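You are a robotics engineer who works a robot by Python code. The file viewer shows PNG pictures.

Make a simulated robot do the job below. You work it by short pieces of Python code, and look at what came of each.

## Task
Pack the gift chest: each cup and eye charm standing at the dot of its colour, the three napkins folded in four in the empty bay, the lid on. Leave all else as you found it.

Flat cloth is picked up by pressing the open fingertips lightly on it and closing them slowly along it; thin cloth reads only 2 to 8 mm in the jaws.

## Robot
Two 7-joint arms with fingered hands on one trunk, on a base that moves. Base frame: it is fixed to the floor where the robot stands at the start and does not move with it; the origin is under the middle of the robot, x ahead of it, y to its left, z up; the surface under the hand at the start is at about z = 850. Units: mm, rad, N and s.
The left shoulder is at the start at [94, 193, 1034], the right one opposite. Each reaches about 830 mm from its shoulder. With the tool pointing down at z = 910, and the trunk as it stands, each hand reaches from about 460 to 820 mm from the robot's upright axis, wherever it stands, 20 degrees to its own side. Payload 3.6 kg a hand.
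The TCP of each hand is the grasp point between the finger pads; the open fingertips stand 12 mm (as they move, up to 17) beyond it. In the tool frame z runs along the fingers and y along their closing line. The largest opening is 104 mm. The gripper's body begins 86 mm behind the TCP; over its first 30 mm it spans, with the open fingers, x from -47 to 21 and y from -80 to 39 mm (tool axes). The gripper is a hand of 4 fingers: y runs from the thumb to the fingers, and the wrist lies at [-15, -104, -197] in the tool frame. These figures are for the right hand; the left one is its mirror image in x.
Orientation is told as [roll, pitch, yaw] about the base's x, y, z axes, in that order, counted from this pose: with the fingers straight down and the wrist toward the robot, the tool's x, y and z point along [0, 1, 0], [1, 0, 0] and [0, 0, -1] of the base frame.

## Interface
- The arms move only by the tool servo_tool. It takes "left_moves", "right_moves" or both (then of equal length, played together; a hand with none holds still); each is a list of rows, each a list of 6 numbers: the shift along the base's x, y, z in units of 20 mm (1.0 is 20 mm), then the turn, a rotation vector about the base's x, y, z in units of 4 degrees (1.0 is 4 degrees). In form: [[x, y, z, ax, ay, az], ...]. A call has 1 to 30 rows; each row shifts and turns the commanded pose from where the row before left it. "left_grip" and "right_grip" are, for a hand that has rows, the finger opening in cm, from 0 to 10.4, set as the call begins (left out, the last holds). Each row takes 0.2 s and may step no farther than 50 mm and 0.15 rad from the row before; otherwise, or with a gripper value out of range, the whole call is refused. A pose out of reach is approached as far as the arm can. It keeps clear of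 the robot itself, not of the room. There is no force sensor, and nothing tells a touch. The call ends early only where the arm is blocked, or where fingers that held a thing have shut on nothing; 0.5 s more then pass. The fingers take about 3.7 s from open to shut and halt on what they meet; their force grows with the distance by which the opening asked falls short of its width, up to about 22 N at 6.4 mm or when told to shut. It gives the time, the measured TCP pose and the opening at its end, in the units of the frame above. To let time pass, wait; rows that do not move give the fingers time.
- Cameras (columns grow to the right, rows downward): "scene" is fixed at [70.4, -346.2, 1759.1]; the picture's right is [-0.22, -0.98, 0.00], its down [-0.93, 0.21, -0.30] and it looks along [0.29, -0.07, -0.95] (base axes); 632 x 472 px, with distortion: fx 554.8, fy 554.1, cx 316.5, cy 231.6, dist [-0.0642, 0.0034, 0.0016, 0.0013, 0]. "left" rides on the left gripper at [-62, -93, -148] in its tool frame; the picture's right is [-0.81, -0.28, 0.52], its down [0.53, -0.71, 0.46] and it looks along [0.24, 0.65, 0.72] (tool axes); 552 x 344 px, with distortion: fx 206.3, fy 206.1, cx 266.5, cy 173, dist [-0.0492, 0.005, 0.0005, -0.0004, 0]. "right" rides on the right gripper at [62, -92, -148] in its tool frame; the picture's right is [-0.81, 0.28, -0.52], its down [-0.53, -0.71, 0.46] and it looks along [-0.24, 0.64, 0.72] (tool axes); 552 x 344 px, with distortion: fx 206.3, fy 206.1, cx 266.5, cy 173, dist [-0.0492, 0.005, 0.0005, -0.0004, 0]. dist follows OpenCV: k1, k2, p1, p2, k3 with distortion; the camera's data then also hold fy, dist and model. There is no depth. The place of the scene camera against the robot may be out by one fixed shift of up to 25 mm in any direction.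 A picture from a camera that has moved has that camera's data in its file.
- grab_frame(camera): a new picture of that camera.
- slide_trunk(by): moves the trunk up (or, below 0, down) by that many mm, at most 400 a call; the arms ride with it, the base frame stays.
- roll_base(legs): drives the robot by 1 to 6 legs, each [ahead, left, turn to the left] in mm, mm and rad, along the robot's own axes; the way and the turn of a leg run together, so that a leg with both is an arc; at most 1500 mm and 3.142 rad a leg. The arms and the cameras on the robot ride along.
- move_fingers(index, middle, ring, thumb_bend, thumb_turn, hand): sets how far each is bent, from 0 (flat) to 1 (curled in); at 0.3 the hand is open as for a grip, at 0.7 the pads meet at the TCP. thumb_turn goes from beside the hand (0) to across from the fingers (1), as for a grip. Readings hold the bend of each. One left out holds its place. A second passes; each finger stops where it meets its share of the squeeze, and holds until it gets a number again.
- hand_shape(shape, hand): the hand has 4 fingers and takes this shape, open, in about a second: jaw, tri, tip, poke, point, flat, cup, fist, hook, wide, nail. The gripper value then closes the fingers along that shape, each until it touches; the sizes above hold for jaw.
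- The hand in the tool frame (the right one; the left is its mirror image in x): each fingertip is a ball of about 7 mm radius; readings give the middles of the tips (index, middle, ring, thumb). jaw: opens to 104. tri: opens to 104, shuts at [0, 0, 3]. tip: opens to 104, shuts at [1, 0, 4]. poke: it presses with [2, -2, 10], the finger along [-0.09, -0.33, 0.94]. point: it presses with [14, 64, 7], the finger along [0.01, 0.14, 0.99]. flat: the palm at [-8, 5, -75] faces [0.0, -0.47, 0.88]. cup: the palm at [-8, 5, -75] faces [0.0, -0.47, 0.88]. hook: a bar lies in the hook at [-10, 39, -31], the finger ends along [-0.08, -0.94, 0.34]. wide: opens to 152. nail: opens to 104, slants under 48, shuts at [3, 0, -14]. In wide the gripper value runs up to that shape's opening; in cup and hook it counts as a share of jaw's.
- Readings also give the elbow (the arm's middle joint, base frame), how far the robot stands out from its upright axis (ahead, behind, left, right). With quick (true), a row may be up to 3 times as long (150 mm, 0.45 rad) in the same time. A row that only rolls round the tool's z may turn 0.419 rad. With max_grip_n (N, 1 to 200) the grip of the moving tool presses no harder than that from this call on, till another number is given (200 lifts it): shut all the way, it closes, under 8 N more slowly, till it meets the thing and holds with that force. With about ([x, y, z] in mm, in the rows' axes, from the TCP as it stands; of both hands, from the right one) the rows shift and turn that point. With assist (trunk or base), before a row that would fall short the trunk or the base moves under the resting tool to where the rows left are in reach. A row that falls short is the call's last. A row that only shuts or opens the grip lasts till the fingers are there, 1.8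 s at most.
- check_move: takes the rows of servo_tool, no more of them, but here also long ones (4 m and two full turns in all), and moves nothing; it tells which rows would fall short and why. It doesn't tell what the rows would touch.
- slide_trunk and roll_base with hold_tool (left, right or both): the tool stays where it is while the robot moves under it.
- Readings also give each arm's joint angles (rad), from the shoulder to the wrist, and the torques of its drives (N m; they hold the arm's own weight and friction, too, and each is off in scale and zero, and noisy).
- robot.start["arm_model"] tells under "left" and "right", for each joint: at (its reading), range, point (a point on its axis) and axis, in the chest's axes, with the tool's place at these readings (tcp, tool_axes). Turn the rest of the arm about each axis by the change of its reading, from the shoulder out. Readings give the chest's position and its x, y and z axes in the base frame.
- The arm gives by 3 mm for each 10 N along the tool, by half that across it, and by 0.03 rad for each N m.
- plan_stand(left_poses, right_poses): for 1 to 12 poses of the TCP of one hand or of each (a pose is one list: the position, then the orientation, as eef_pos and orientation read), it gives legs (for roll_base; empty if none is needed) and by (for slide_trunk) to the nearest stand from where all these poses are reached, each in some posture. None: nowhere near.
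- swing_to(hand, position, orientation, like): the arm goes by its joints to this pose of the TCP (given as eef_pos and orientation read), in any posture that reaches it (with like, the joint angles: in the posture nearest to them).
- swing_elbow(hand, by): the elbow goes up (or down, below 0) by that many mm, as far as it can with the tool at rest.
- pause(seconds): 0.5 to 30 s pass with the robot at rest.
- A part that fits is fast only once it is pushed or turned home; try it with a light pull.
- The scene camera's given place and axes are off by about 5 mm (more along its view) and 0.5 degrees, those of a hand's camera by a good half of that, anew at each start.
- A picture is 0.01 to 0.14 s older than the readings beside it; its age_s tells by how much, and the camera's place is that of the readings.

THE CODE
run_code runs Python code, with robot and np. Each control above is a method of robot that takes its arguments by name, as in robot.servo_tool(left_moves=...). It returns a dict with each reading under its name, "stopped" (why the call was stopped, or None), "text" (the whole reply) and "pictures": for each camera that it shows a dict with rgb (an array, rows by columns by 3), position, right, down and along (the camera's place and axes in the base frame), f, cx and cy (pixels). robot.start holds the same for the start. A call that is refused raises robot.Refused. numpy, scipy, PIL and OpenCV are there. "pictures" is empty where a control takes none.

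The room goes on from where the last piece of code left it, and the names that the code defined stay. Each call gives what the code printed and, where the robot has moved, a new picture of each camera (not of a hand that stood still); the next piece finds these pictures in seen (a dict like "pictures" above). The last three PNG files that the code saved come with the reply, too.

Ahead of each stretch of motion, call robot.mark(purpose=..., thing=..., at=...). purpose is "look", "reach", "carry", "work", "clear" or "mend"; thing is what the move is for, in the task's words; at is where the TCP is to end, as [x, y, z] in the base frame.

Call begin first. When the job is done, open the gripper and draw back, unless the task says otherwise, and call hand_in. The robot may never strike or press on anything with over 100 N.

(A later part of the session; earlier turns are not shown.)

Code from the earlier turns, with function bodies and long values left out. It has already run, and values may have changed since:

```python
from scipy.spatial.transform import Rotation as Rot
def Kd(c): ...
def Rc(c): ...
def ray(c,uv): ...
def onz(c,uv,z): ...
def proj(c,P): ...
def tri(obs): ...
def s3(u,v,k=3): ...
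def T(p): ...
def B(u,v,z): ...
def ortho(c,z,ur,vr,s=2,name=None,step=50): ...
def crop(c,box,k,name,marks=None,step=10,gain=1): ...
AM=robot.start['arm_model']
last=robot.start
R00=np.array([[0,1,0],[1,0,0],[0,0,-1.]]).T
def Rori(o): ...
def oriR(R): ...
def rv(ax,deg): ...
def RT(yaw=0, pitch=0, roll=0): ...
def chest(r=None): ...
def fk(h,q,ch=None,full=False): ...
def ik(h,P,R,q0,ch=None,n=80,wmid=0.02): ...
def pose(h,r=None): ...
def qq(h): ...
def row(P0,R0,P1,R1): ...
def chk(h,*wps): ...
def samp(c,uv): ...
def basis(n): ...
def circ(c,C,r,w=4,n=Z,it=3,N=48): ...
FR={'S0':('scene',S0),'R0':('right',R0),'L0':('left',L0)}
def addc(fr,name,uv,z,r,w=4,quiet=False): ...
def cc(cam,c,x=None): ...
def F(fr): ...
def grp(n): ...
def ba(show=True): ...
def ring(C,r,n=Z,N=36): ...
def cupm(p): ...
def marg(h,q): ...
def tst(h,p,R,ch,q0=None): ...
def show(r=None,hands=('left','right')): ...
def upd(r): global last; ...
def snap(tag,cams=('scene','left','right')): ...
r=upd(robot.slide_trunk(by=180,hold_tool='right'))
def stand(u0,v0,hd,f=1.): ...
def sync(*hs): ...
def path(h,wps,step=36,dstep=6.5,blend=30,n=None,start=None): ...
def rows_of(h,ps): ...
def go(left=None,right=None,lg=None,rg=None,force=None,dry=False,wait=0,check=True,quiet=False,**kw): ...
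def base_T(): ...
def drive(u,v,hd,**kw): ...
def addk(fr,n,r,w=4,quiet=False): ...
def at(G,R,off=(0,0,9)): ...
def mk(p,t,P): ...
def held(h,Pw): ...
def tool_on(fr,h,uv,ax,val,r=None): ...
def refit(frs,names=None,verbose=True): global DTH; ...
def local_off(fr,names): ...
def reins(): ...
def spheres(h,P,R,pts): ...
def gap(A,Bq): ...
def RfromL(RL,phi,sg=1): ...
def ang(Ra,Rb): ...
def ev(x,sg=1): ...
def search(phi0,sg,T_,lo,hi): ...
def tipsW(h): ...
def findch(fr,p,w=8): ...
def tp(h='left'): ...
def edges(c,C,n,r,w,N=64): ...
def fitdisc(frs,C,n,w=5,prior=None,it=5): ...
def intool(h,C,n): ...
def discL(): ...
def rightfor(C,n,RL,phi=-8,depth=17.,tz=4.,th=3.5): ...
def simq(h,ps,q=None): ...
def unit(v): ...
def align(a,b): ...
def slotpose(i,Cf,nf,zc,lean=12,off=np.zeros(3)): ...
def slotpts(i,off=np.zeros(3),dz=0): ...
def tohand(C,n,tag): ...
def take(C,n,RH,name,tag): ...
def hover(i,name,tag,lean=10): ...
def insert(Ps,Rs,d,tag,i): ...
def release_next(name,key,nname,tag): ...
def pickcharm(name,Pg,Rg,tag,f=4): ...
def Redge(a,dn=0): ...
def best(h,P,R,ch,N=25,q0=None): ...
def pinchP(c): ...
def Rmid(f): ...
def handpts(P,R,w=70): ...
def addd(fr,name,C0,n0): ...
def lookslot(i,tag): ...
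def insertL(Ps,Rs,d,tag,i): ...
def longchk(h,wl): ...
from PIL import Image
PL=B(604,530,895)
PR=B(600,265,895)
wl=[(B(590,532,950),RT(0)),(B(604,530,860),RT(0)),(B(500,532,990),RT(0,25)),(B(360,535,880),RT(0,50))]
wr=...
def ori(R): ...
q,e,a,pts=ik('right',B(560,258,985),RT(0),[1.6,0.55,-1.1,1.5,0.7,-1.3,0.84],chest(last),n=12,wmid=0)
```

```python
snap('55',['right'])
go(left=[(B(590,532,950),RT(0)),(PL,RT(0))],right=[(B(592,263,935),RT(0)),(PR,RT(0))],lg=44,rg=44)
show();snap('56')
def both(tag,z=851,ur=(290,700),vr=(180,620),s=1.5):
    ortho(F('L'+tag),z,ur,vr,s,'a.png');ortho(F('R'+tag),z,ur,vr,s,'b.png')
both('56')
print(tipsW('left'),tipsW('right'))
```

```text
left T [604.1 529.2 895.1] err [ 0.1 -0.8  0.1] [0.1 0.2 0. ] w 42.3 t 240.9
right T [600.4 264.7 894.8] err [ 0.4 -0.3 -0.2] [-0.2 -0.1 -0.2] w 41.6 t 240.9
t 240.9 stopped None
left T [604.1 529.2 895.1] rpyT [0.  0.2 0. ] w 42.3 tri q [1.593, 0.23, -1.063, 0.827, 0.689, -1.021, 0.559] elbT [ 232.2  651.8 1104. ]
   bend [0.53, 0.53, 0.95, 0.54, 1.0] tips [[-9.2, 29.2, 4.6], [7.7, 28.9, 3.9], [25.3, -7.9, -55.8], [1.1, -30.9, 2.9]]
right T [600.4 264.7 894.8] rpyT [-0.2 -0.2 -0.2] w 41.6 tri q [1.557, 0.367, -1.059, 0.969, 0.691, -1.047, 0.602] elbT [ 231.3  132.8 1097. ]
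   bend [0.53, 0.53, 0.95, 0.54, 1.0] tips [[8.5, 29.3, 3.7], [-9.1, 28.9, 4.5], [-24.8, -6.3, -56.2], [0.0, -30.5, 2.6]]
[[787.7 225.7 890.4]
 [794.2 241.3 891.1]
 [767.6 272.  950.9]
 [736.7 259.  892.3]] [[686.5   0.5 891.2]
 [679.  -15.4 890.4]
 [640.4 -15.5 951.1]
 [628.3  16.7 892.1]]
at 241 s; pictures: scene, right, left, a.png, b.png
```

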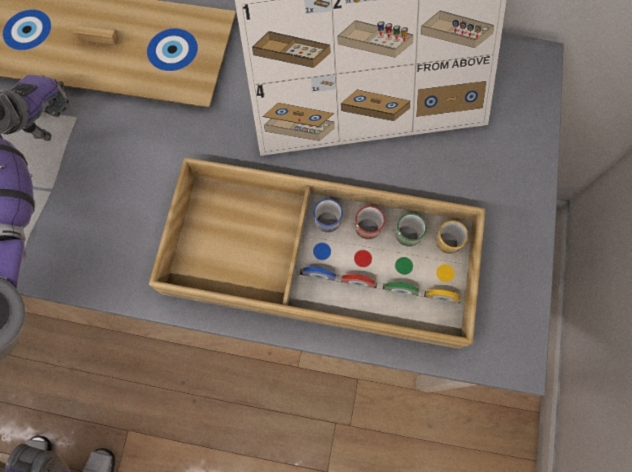

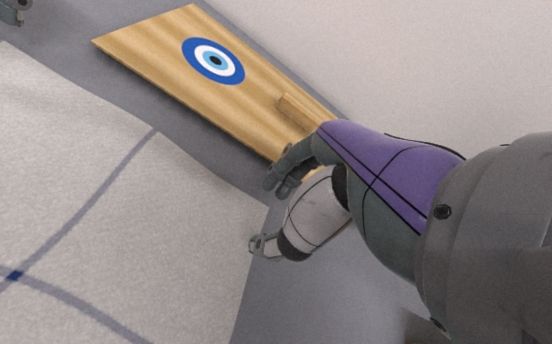

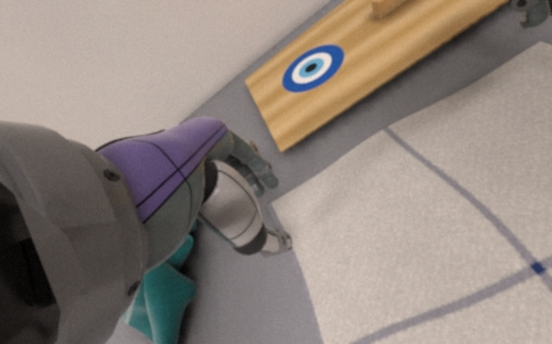

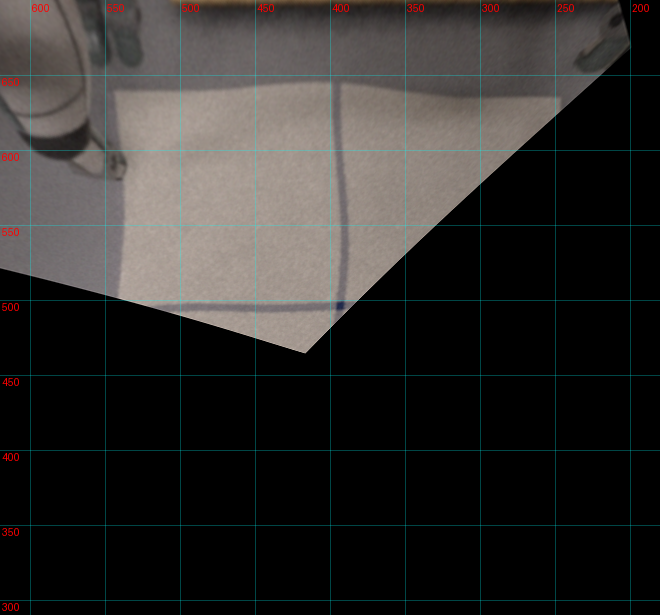

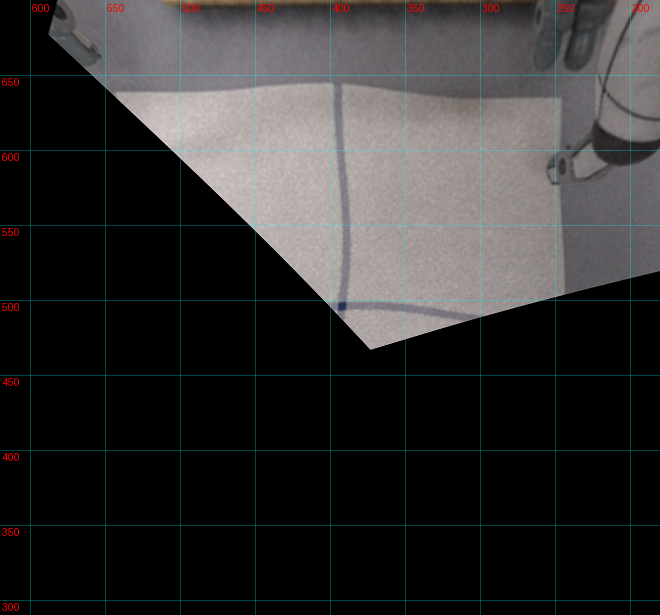

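```python
mk('reach','white napkin',B(602,527,862))
go(left=[(B(602,527,862),RT(0),14)],right=[(B(598,264,862),RT(0),14)])
show();snap('57')
mk('work','white napkin',B(590,527,862))
go(left=[(B(590,527,862),RT(0))],right=[(B(586,264,862),RT(0))],lg=0,rg=0,force=16,n=7,wait=3)
show();snap('58')
def hands(tag,zoom=4,gain=1.3,boxL=(200,130,360,290),boxR=(190,130,350,290),name='a.png'):
    a=[Image.fromarray(np.clip(FR[k+tag][1]['rgb']*gain,0,255).astype('u1')).crop(b).resize(((b[2]-b[0])*zoom,(b[3]-b[1])*zoom),Image.BICUBIC) for k,b in (('L',boxL),('R',boxR))]
    I=Image.new('RGB',(a[0].width+a[1].width,max(a[0].height,a[1].height)));I.paste(a[0],(0,0));I.paste(a[1],(a[0].width,0));I.save(name)
hands('57',name='a.png');hands('58',name='b.png')
```

```text
left T [602.2 526.1 862.9] err [ 0.2 -0.9  0.9] [0.  0.1 0. ] w 42.3 t 242.0
right T [598.6 264.3 862.4] err [0.6 0.3 0.4] [-0.2 -0.1 -0.3] w 41.9 t 242.0
t 242.0 stopped None
left T [602.2 526.1 862.9] rpyT [-0.   0.1  0. ] w 42.3 tri q [1.552, 0.199, -1.068, 0.761, 0.663, -0.948, 0.557] elbT [ 229.   641.7 1092. ]
   bend [0.53, 0.53, 0.95, 0.54, 1.0] tips [[-9.2, 29.2, 4.6], [7.7, 28.9, 3.9], [25.3, -7.9, -55.8], [1.1, -30.9, 2.9]]
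right T [598.6 264.3 862.4] rpyT [-0.2 -0.2 -0.3] w 41.9 tri q [1.513, 0.342, -1.063, 0.911, 0.667, -0.977, 0.599] elbT [ 227.6  138.8 1084. ]
   bend [0.53, 0.53, 0.95, 0.54, 1.0] tips [[8.5, 29.3, 3.7], [-9.1, 28.9, 4.5], [-24.8, -6.3, -56.2], [0.0, -30.5, 2.6]]
left T [589.6 526.6 863.7] err [-0.4 -0.4  1.7] [0.  0.1 0.1] w 0.0 t 244.5
right T [585.5 264.2 862.6] err [-0.5  0.2  0.6] [-0.2 -0.1 -0.2] w 0.0 t 244.5
t 244.5 stopped None
left T [589.6 526.6 863.7] rpyT [0.  0.1 0.1] w 0.0 tri q [1.52, 0.253, -1.07, 0.89, 0.637, -0.997, 0.614] elbT [ 222.7  658.6 1083. ]
   bend [0.7, 0.71, 0.99, 0.7, 1.0] tips [[-9.1, 1.3, 4.5], [8.7, 1.0, 4.1], [24.7, -6.7, -61.1], [-1.2, -9.0, 3.5]]
right T [585.5 264.2 862.6] rpyT [-0.2 -0.2 -0.2] w 0.0 tri q [1.484, 0.389, -1.063, 1.019, 0.644, -1.016, 0.648] elbT [ 220.6  124.9 1078. ]
   bend [0.71, 0.71, 0.98, 0.7, 1.0] tips [[10.0, -0.3, 2.8], [-7.0, 0.7, 4.1], [-25.1, -5.9, -59.8], [1.4, -2.3, 3.7]]
at 244 s; pictures: scene, right, left, a.png, b.png
```

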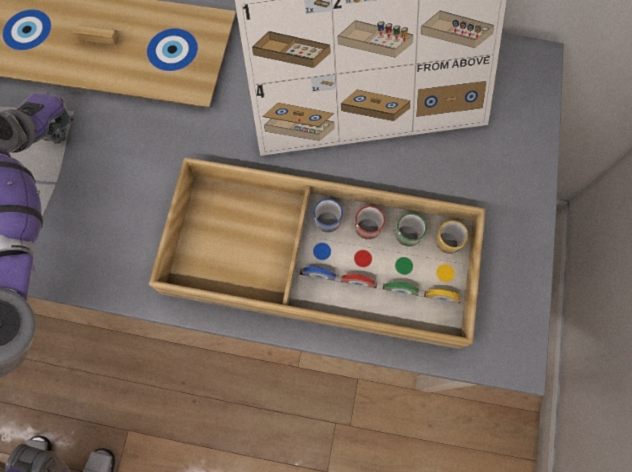

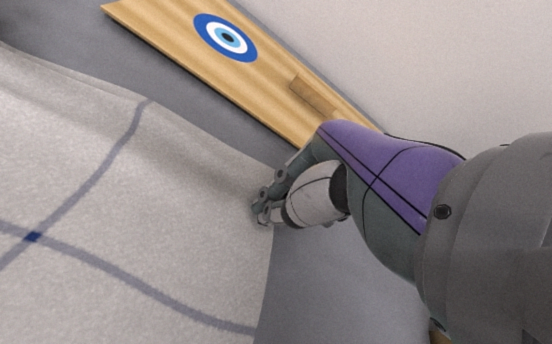

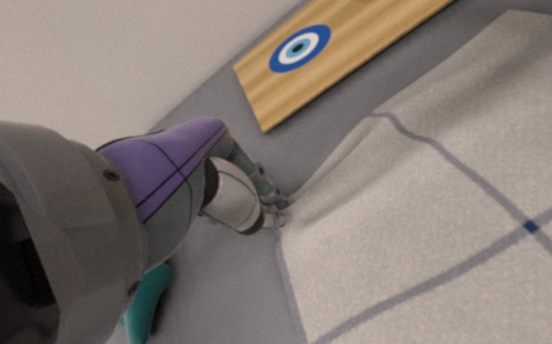

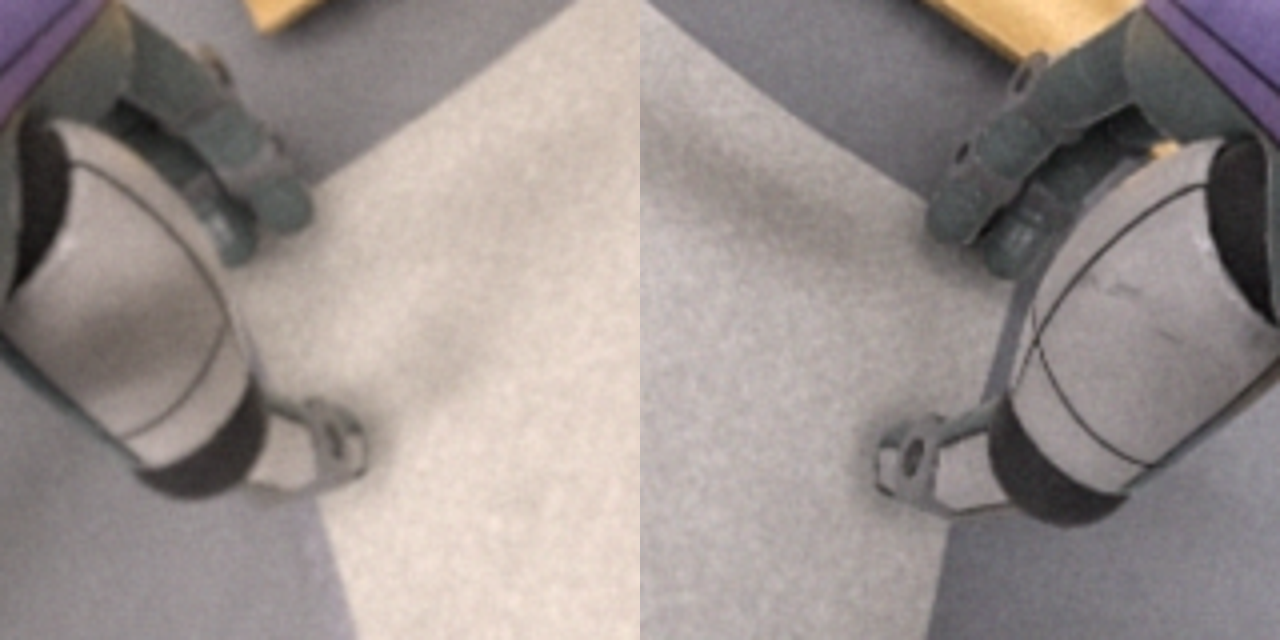

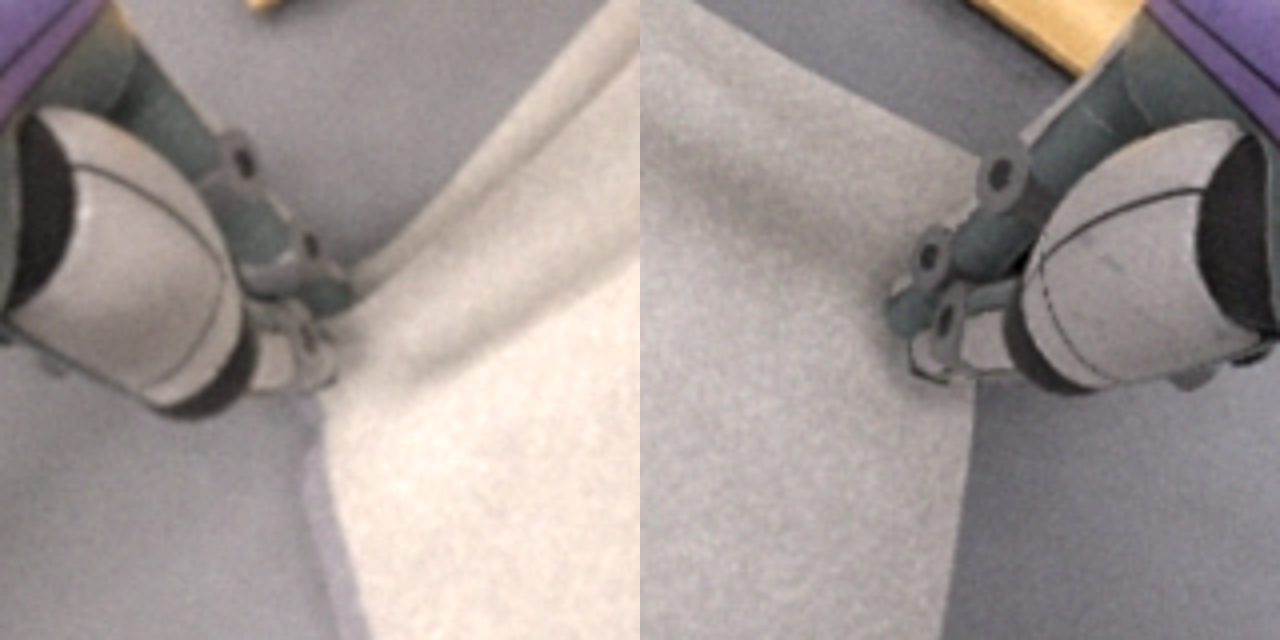

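```python
both('58',ur=(440,700),vr=(200,600),s=2.5)
crop(FR['L58'][1],(230,160,350,260),9,'c.png',gain=1.2)
print(last.keys())
print(last['text'])
```

```text
dict_keys(['stopped', 'text', 'time_s', 'left_eef_pos', 'left_orientation', 'left_gripper_width', 'left_shape', 'left_bend', 'left_fingertips', 'left_joint angles', 'left_joint torques', 'left_elbow', 'right_eef_pos', 'right_orientation', 'right_gripper_width', 'right_shape', 'right_bend', 'right_fingertips', 'right_joint angles', 'right_joint torques', 'right_elbow', 'trunk travel left (down, up)', 'robot x, y, heading', 'stands out', 'chest position', 'chest axes', 'pictures', 'arm_model', "right joints allow a turn about the tool's z of", "left joints allow a turn about the tool's z of", 'stopped in row 4 (left hand)', 'stopped in row 11 (left hand)', 'stopped in row 2 (left hand)'])
time_s: 244.5
left_eef_pos: [750.2, 249.1, 863.7]
left_orientation: [0.0, 0.002, -0.407]
left_gripper_width: 0.0
left_shape: tri
left_bend: [0.7, 0.71, 0.99, 0.7, 1.0]
left_fingertips: [[-9.1, 1.3, 4.5], [8.7, 1.0, 4.1], [24.7, -6.7, -61.1], [-1.2, -9.0, 3.5]]
left_joint angles: [1.52, 0.253, -1.07, 0.89, 0.637, -0.997, 0.614]
left_joint torques: [16.52, 0.87, 3.14, 3.01, 0.08, 0.21, -0.09]
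left_elbow: [466.0, 516.0, 1083.0]
right_eef_pos: [642.3, 9.9, 862.6]
right_orientation: [-0.003, -0.003, -0.412]
right_gripper_width: 0.0
right_shape: tri
right_bend: [0.71, 0.71, 0.98, 0.7, 1.0]
right_fingertips: [[10.0, -0.3, 2.8], [-7.0, 0.7, 4.1], [-25.1, -5.9, -59.8], [1.4, -2.3, 3.7]]
right_joint angles: [1.484, 0.389, -1.063, 1.019, 0.644, -1.016, 0.648]
right_joint torques: [18.69, 1.34, 4.14, 2.56, -0.21, 0.47, 0.04]
right_elbow: [252.0, 27.0, 1078.0]
left joints allow a turn about the tool's z of: [0.698, -0.698]
right joints allow a turn about the tool's z of: [0.873, -0.873]
trunk travel left (down, up): [-441.0, 95.0]
robot x, y, heading: [54.4, 417.2, -0.384]
stands out: [750.0, 260.0, 320.0, 360.0]
chest position: [95.5, 401.4, 1219.7]
chest axes: [[0.845, -0.3439, -0.4096], [0.3769, 0.9262, -0.0001], [0.3794, -0.1543, 0.9123]]
at 244 s; pictures: a.png, b.png, c.png
```

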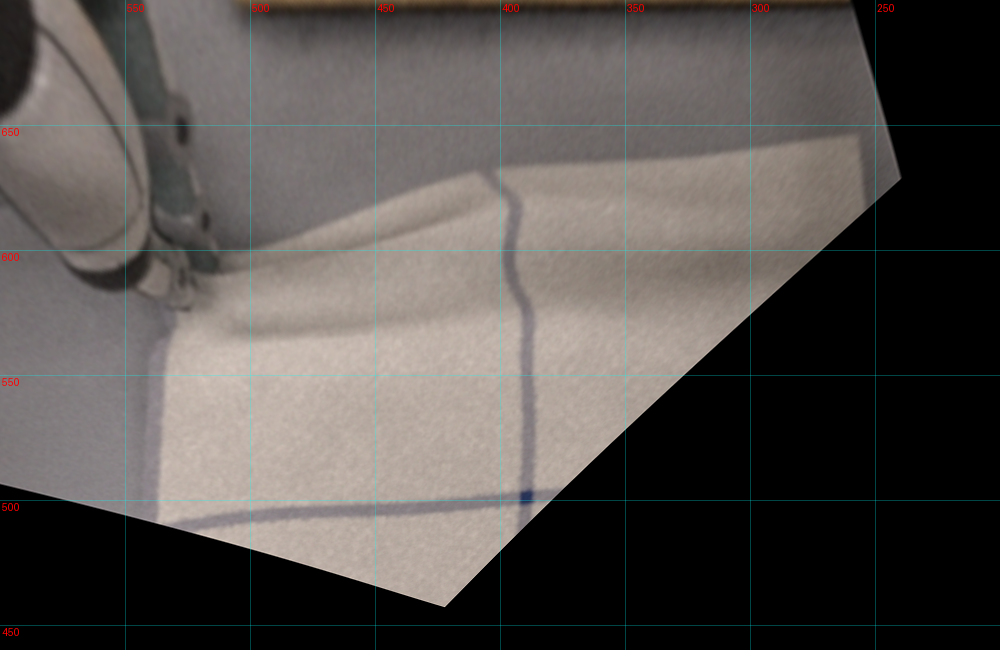

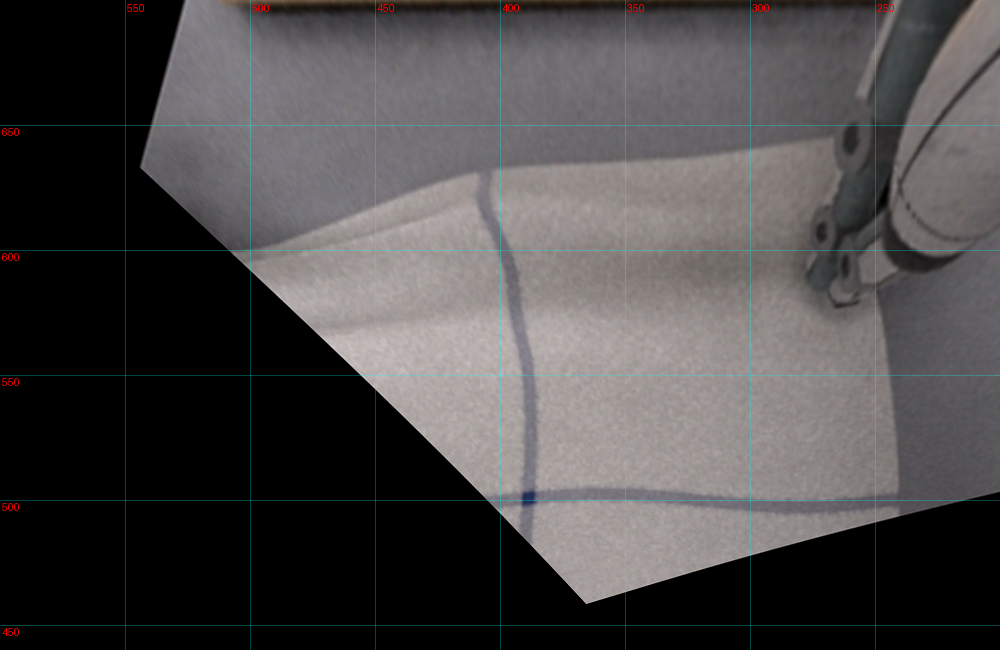

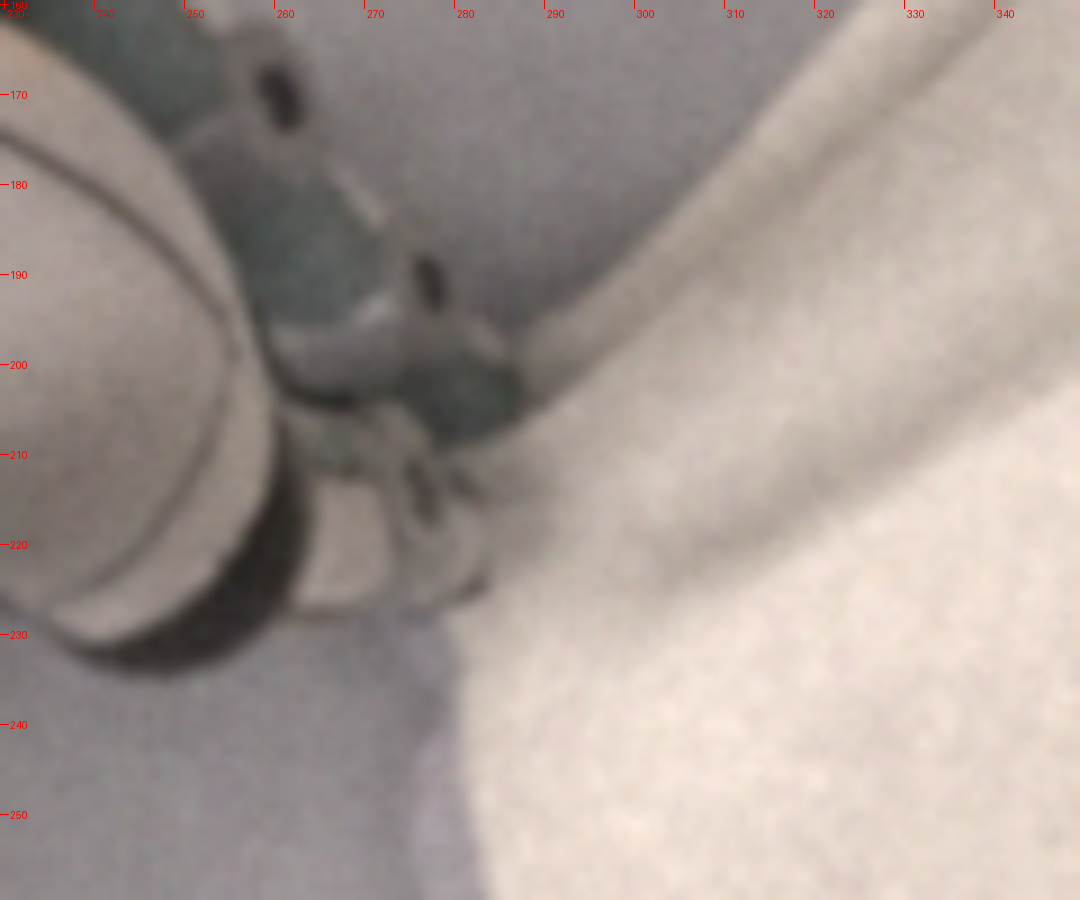

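```python
mk('mend','white napkin',B(604,274,870))
go(right=[(B(586,264,872),RT(0))],left=[(B(588,527,873),RT(0))],n=2)
go(right=[(B(603,274,872),RT(0))],left=[(B(586,527,885),RT(0))],rg=50,n=5,wait=3)
show();snap('59')
hands('59',name='c.png');both('59',ur=(440,700),vr=(200,600),s=2.5)
```

```text
left T [587.6 526.3 872.8] err [-0.4 -0.7 -0.2] [0.  0.1 0.1] w 0.0 t 245.4
right T [586.5 264.6 871.6] err [ 0.5  0.6 -0.4] [-0.2 -0.1 -0.3] w 0.0 t 245.4
left T [585.6 525.7 885.2] err [-0.4 -1.3  0.2] [0.  0.1 0.1] w 0.0 t 247.2
right T [603.  274.1 872.2] err [0.  0.1 0.2] [-0.2 -0.1 -0.2] w 49.2 t 247.2
t 247.2 stopped None
left T [585.6 525.7 885.2] rpyT [0.  0.1 0.1] w 0.0 tri q [1.552, 0.295, -1.1, 0.981, 0.665, -1.056, 0.653] elbT [ 223.9  671.1 1092. ]
   bend [0.7, 0.71, 1.0, 0.7, 1.0] tips [[-5.4, 3.0, 4.4], [7.9, -0.6, 3.8], [25.5, -3.7, -66.1], [0.2, -9.6, 4.5]]
right T [603.  274.1 872.2] rpyT [-0.2 -0.2 -0.2] w 49.2 tri q [1.546, 0.323, -1.089, 0.894, 0.684, -0.988, 0.611] elbT [ 233.3  145.7 1092. ]
   bend [0.51, 0.51, 0.95, 0.52, 1.0] tips [[9.3, 32.0, 4.1], [-8.7, 32.2, 4.0], [-25.4, -7.1, -54.9], [-0.3, -33.5, 2.5]]
at 247 s; pictures: scene, right, left, c.png, a.png, b.png
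```

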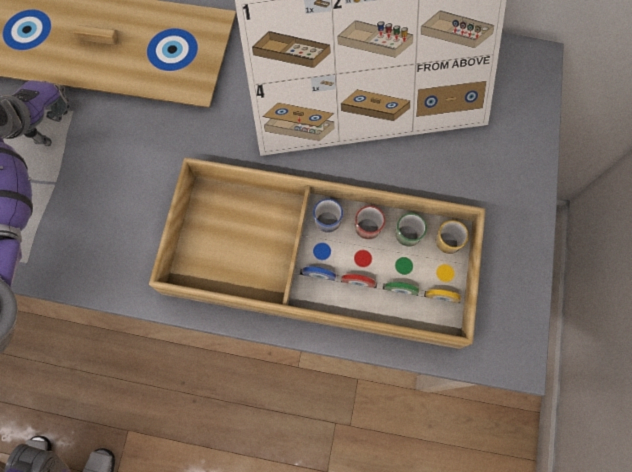

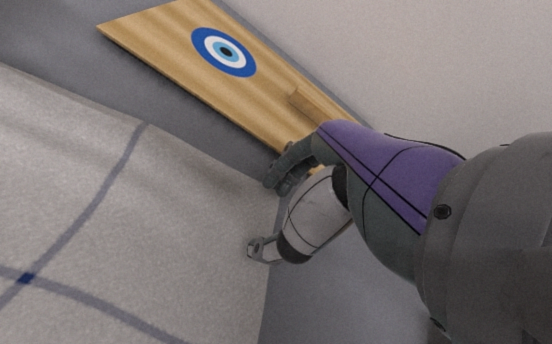

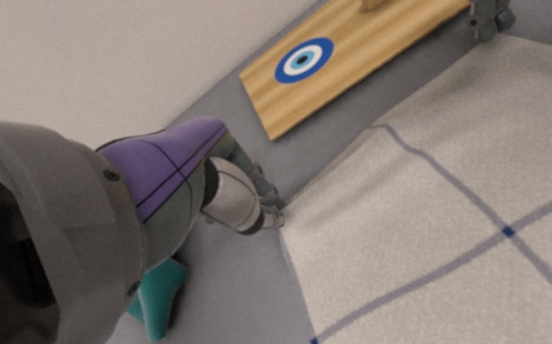

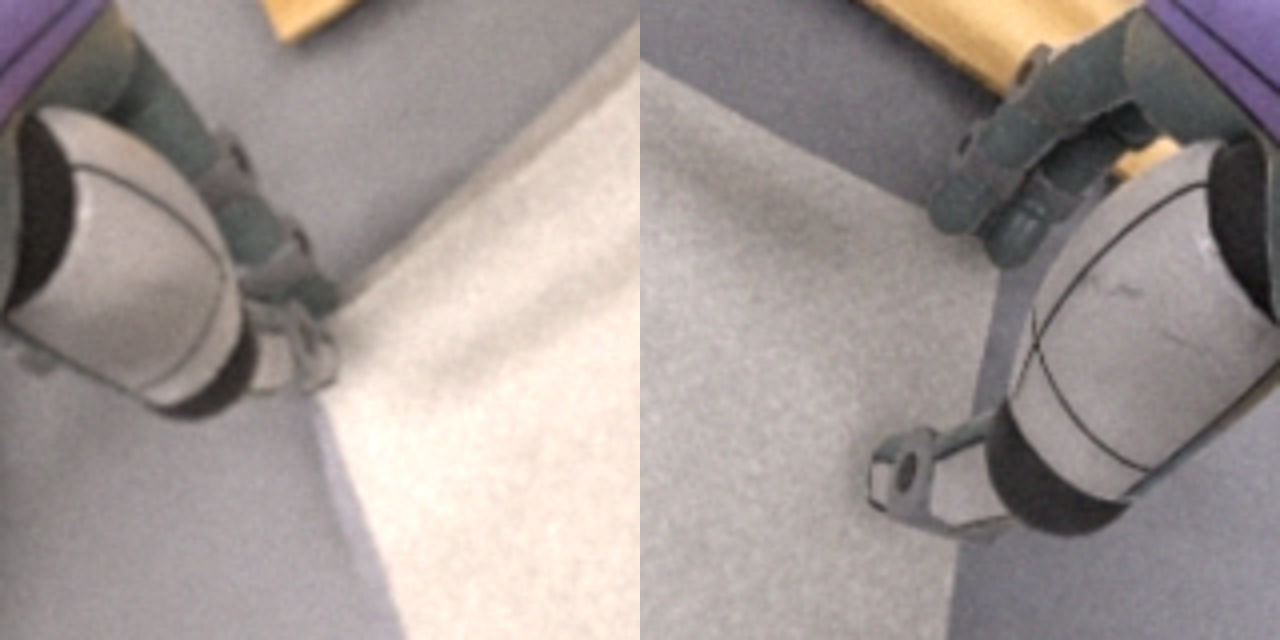

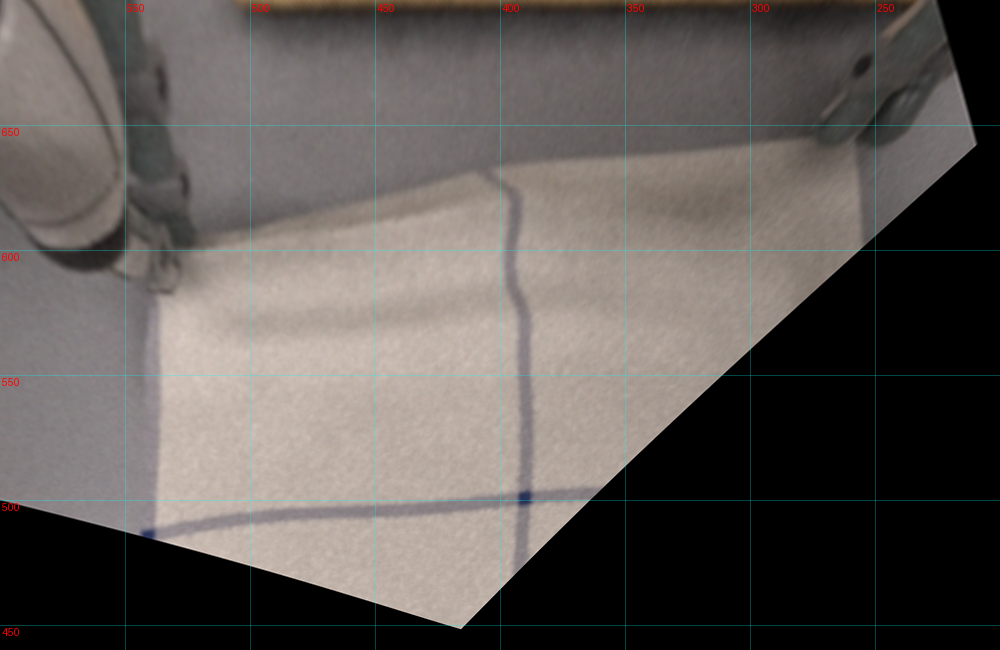

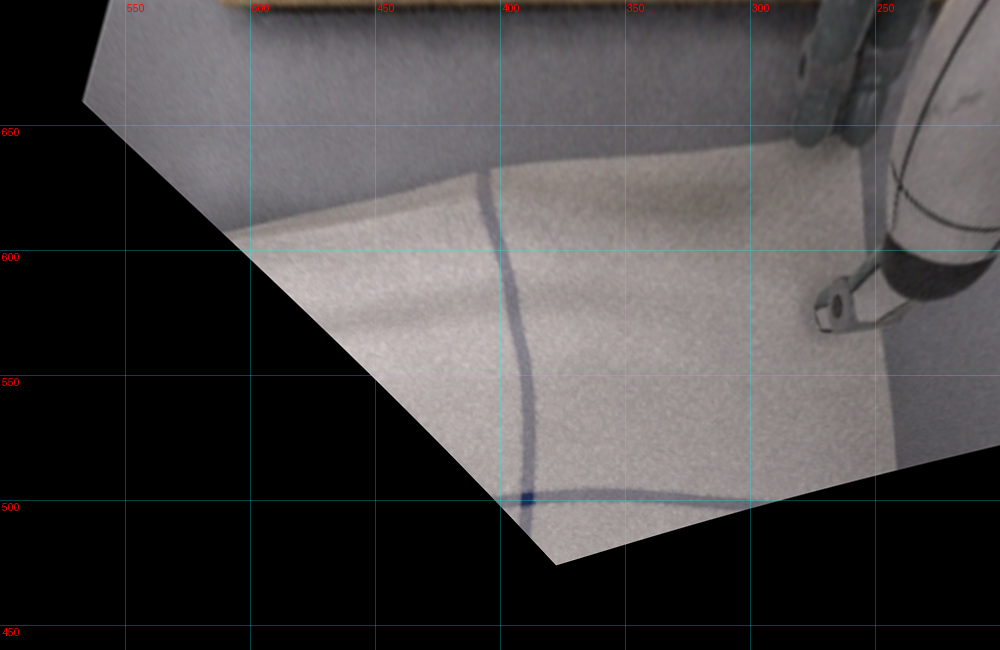

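```python
mk('reach','white napkin',B(603,274,860.5))
go(right=[(B(604,274,860.5),RT(0))],n=2)
print(last['right_fingertips'],last['right_joint torques'])
mk('work','white napkin',B(590,274,860.5))
go(right=[(B(590,274,860.5),RT(0))],rg=0,force=16,n=8,wait=3)
show();snap('60')
hands('60',name='c.png');both('60',ur=(440,700),vr=(200,600),s=2.5)
```

```text
right T [604.3 273.9 862. ] err [ 0.3 -0.1  1.5] [-0.3 -0.2 -0.2] w 49.5 t 248.0
[[9.3, 32.0, 4.1], [-8.7, 32.2, 4.0], [-25.4, -7.1, -54.9], [-0.3, -33.5, 2.5]] [17.46, -0.32, 3.32, 1.96, -0.02, 0.28, 0.03]
right T [591.  275.  863.3] err [1.  1.  2.8] [-0.3 -0.3 -0.2] w 0.0 t 250.6
t 250.6 stopped None
left T [585.2 525.9 885.2] rpyT [0.  0.1 0.1] w 0.0 tri q [1.55, 0.295, -1.1, 0.979, 0.665, -1.054, 0.653] elbT [ 223.9  671.1 1092. ]
   bend [0.7, 0.71, 1.0, 0.7, 1.0] tips [[-5.4, 3.0, 4.4], [7.9, -0.6, 3.8], [25.5, -3.7, -66.1], [0.2, -9.6, 4.5]]
right T [591.  275.  863.3] rpyT [-0.1 -0.4 -0.2] w 0.0 tri q [1.506, 0.358, -1.089, 0.977, 0.653, -1.0, 0.656] elbT [ 226.   134.9 1082. ]
   bend [0.7, 0.71, 0.96, 0.7, 1.0] tips [[9.3, 0.8, 3.9], [-9.6, 2.8, 5.4], [-25.6, -6.6, -56.2], [-1.3, -12.3, 4.4]]
at 251 s; pictures: scene, right, c.png, a.png, b.png
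```

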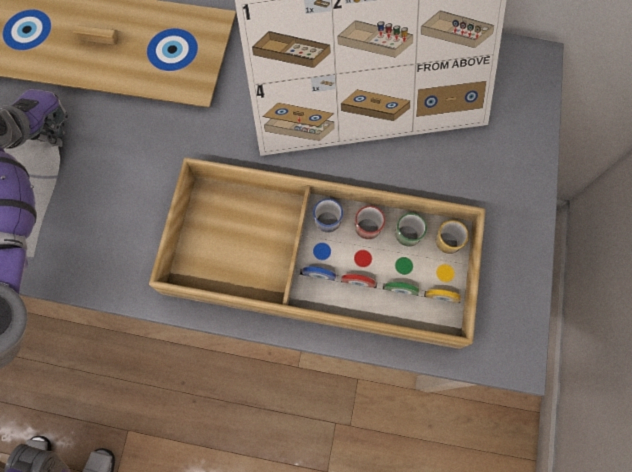

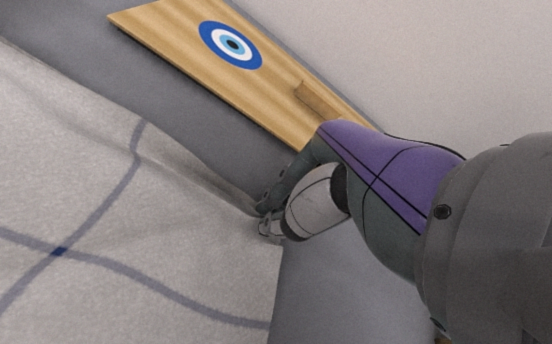

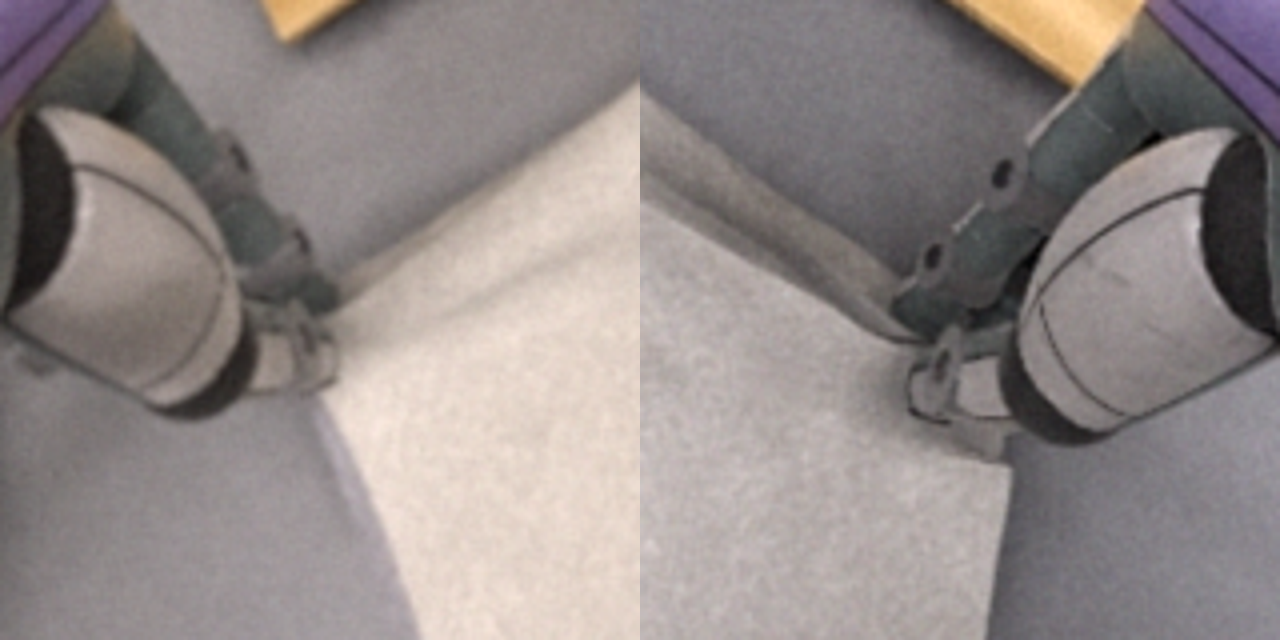

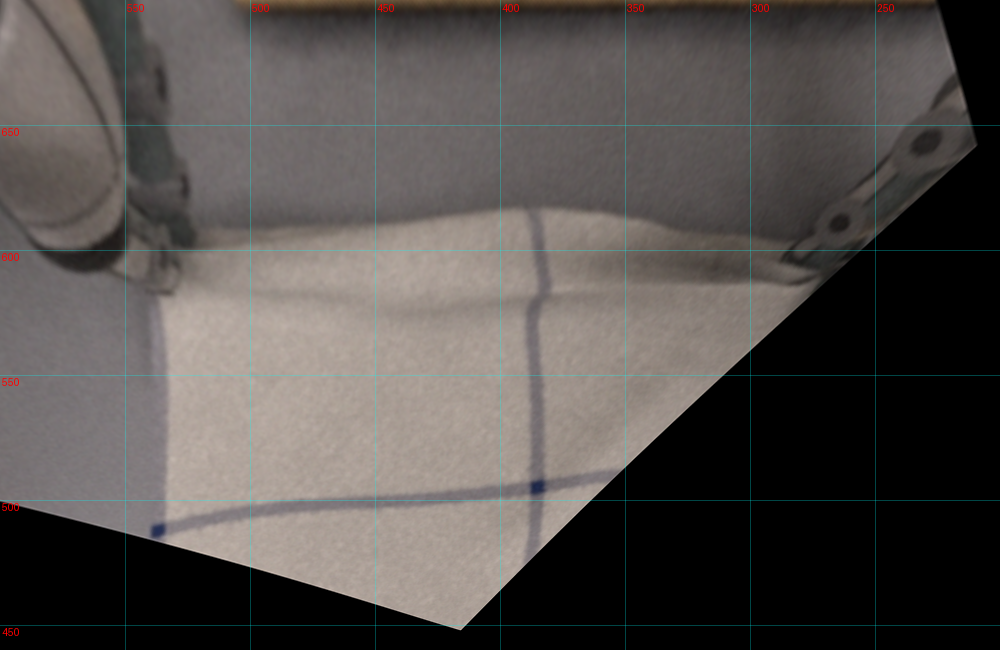

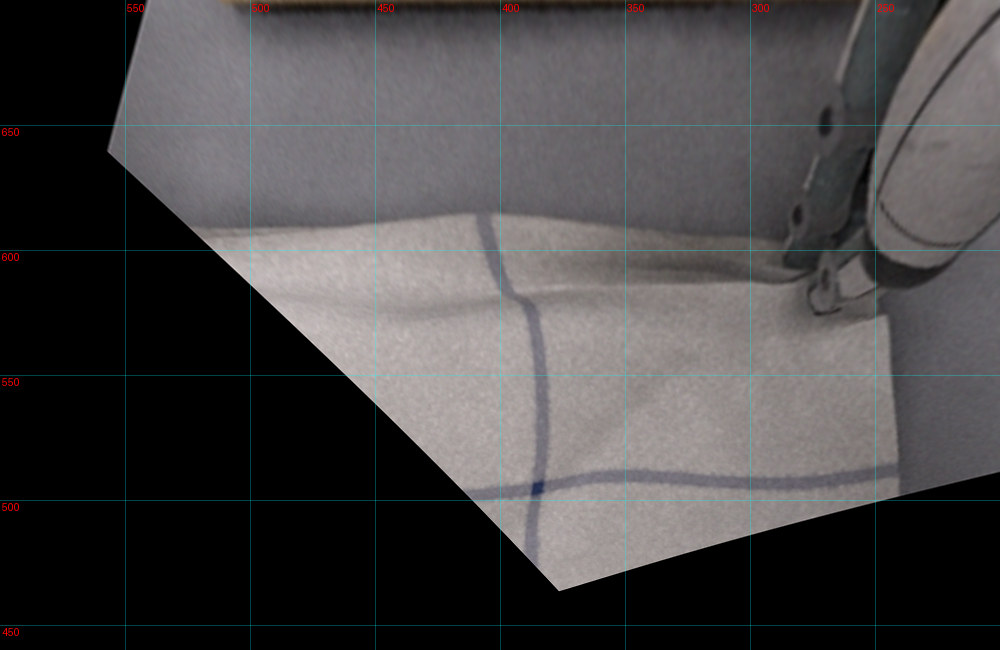

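```python
mk('work','white napkin',B(460,530,945))
go(left=[(B(560,529,925),RT(0,8)),(B(510,530,948),RT(0,18)),(B(460,531,945),RT(0,28))],
   right=[(B(580,273,900),RT(0,4)),(B(560,272,925),RT(0,8)),(B(515,270,948),RT(0,18)),(B(470,268,945),RT(0,28))],step=22)
show();snap('61')
hands('61',name='c.png');both('61',ur=(280,640),vr=(200,600),s=2)
```

```text
left T [458.3 527.6 946.4] err [-1.7 -3.4  1.4] [-0.4  0.1 -0.2] w 0.0 t 253.5
right T [469.9 269.7 945.2] err [-0.1  1.7  0.2] [-0.  -0.3 -0. ] w 0.0 t 253.5
t 253.5 stopped None
left T [458.3 527.6 946.4] rpyT [ -0.5 -28.1   0.1] w 0.0 tri q [1.216, 0.73, -1.115, 2.046, -0.019, -1.23, 1.239] elbT [ 125.8  792.1 1044. ]
   bend [0.7, 0.71, 1.0, 0.7, 1.0] tips [[-5.5, 2.1, 3.8], [7.9, -0.6, 3.8], [25.5, -3.7, -66.1], [-1.3, -8.6, 4.4]]
right T [469.9 269.7 945.2] rpyT [  0.1 -28.3  -0.1] w 0.0 tri q [1.192, 0.805, -1.077, 2.04, -0.007, -1.192, 1.25] elbT [ 129.2   11.2 1051. ]
   bend [0.72, 0.71, 1.0, 0.7, 1.0] tips [[3.3, -2.4, 2.0], [-6.7, 1.5, 3.9], [-24.9, -4.9, -64.6], [-6.0, -10.5, 3.9]]
at 254 s; pictures: scene, right, left, c.png, a.png, b.png
```

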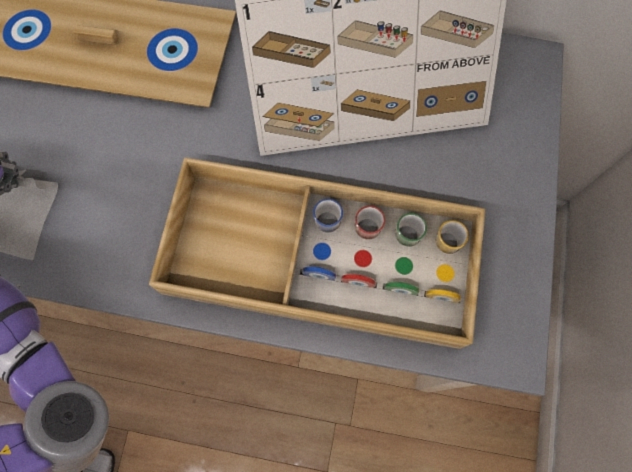

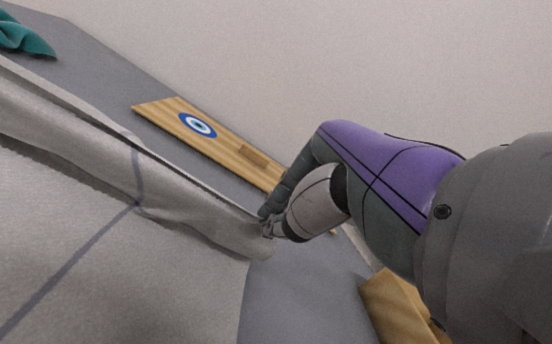

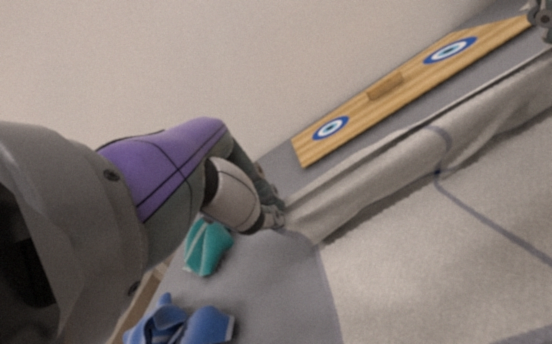

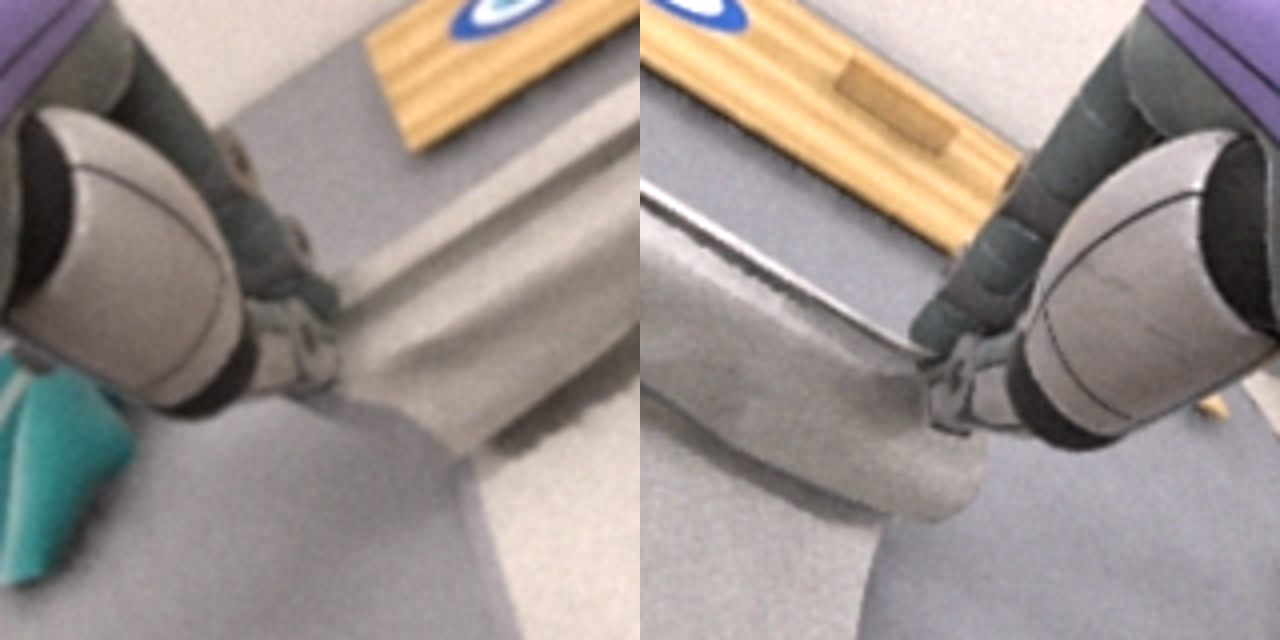

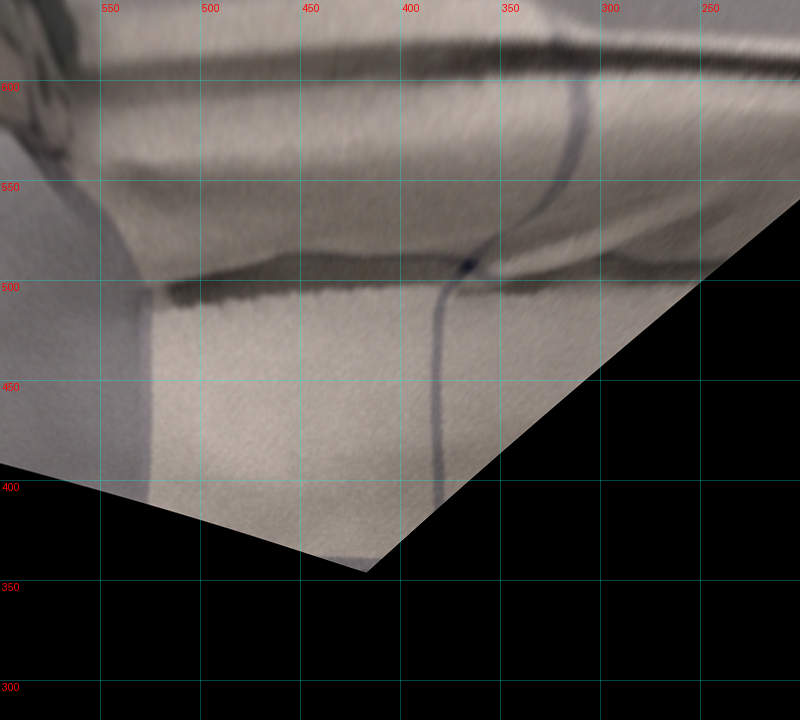

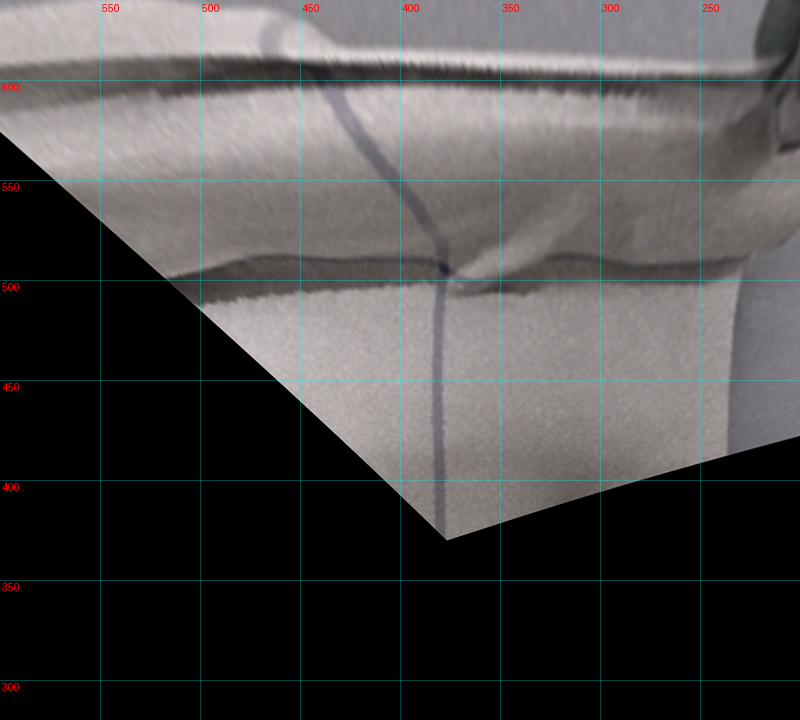

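```python
mk('work','white napkin',B(388,508,874))
go(left=[(B(425,515,920),RT(0,34)),(B(398,509,890),RT(0,38)),(B(388,508,874),RT(0,38))],
   right=[(B(432,260,920),RT(0,34)),(B(402,256,890),RT(0,38)),(B(392,255,874),RT(0,38))],step=18)
show();snap('62')
hands('62',name='c.png');both('62',ur=(280,640),vr=(200,600),s=2)
```

```text
left T [387.9 506.6 874.3] err [-0.1 -1.4  0.3] [0.2 0.1 0. ] w 0.0 t 256.0
right T [391.5 255.6 873.2] err [-0.5  0.6 -0.8] [-0.1  0.2 -0. ] w 0.0 t 256.0
t 256.0 stopped None
left T [387.9 506.6 874.3] rpyT [  0.2 -37.8  -0.1] w 0.0 tri q [0.925, 0.714, -1.25, 2.087, -0.604, -1.232, 1.489] elbT [ 68.9 784.9 993. ]
   bend [0.7, 0.71, 1.0, 0.7, 1.0] tips [[-5.5, 2.1, 3.8], [7.9, -0.6, 3.8], [25.5, -3.7, -66.1], [-1.3, -8.6, 4.4]]
right T [391.5 255.6 873.2] rpyT [ -0.2 -37.9   0.1] w 0.0 tri q [0.843, 0.895, -1.157, 2.129, -0.607, -1.14, 1.573] elbT [  54.5  -10.2 1019. ]
   bend [0.72, 0.71, 1.0, 0.7, 1.0] tips [[3.3, -2.4, 2.0], [-6.7, 1.5, 3.9], [-24.9, -4.9, -64.6], [-6.0, -10.5, 3.9]]
at 256 s; pictures: scene, right, left, c.png, a.png, b.png
```

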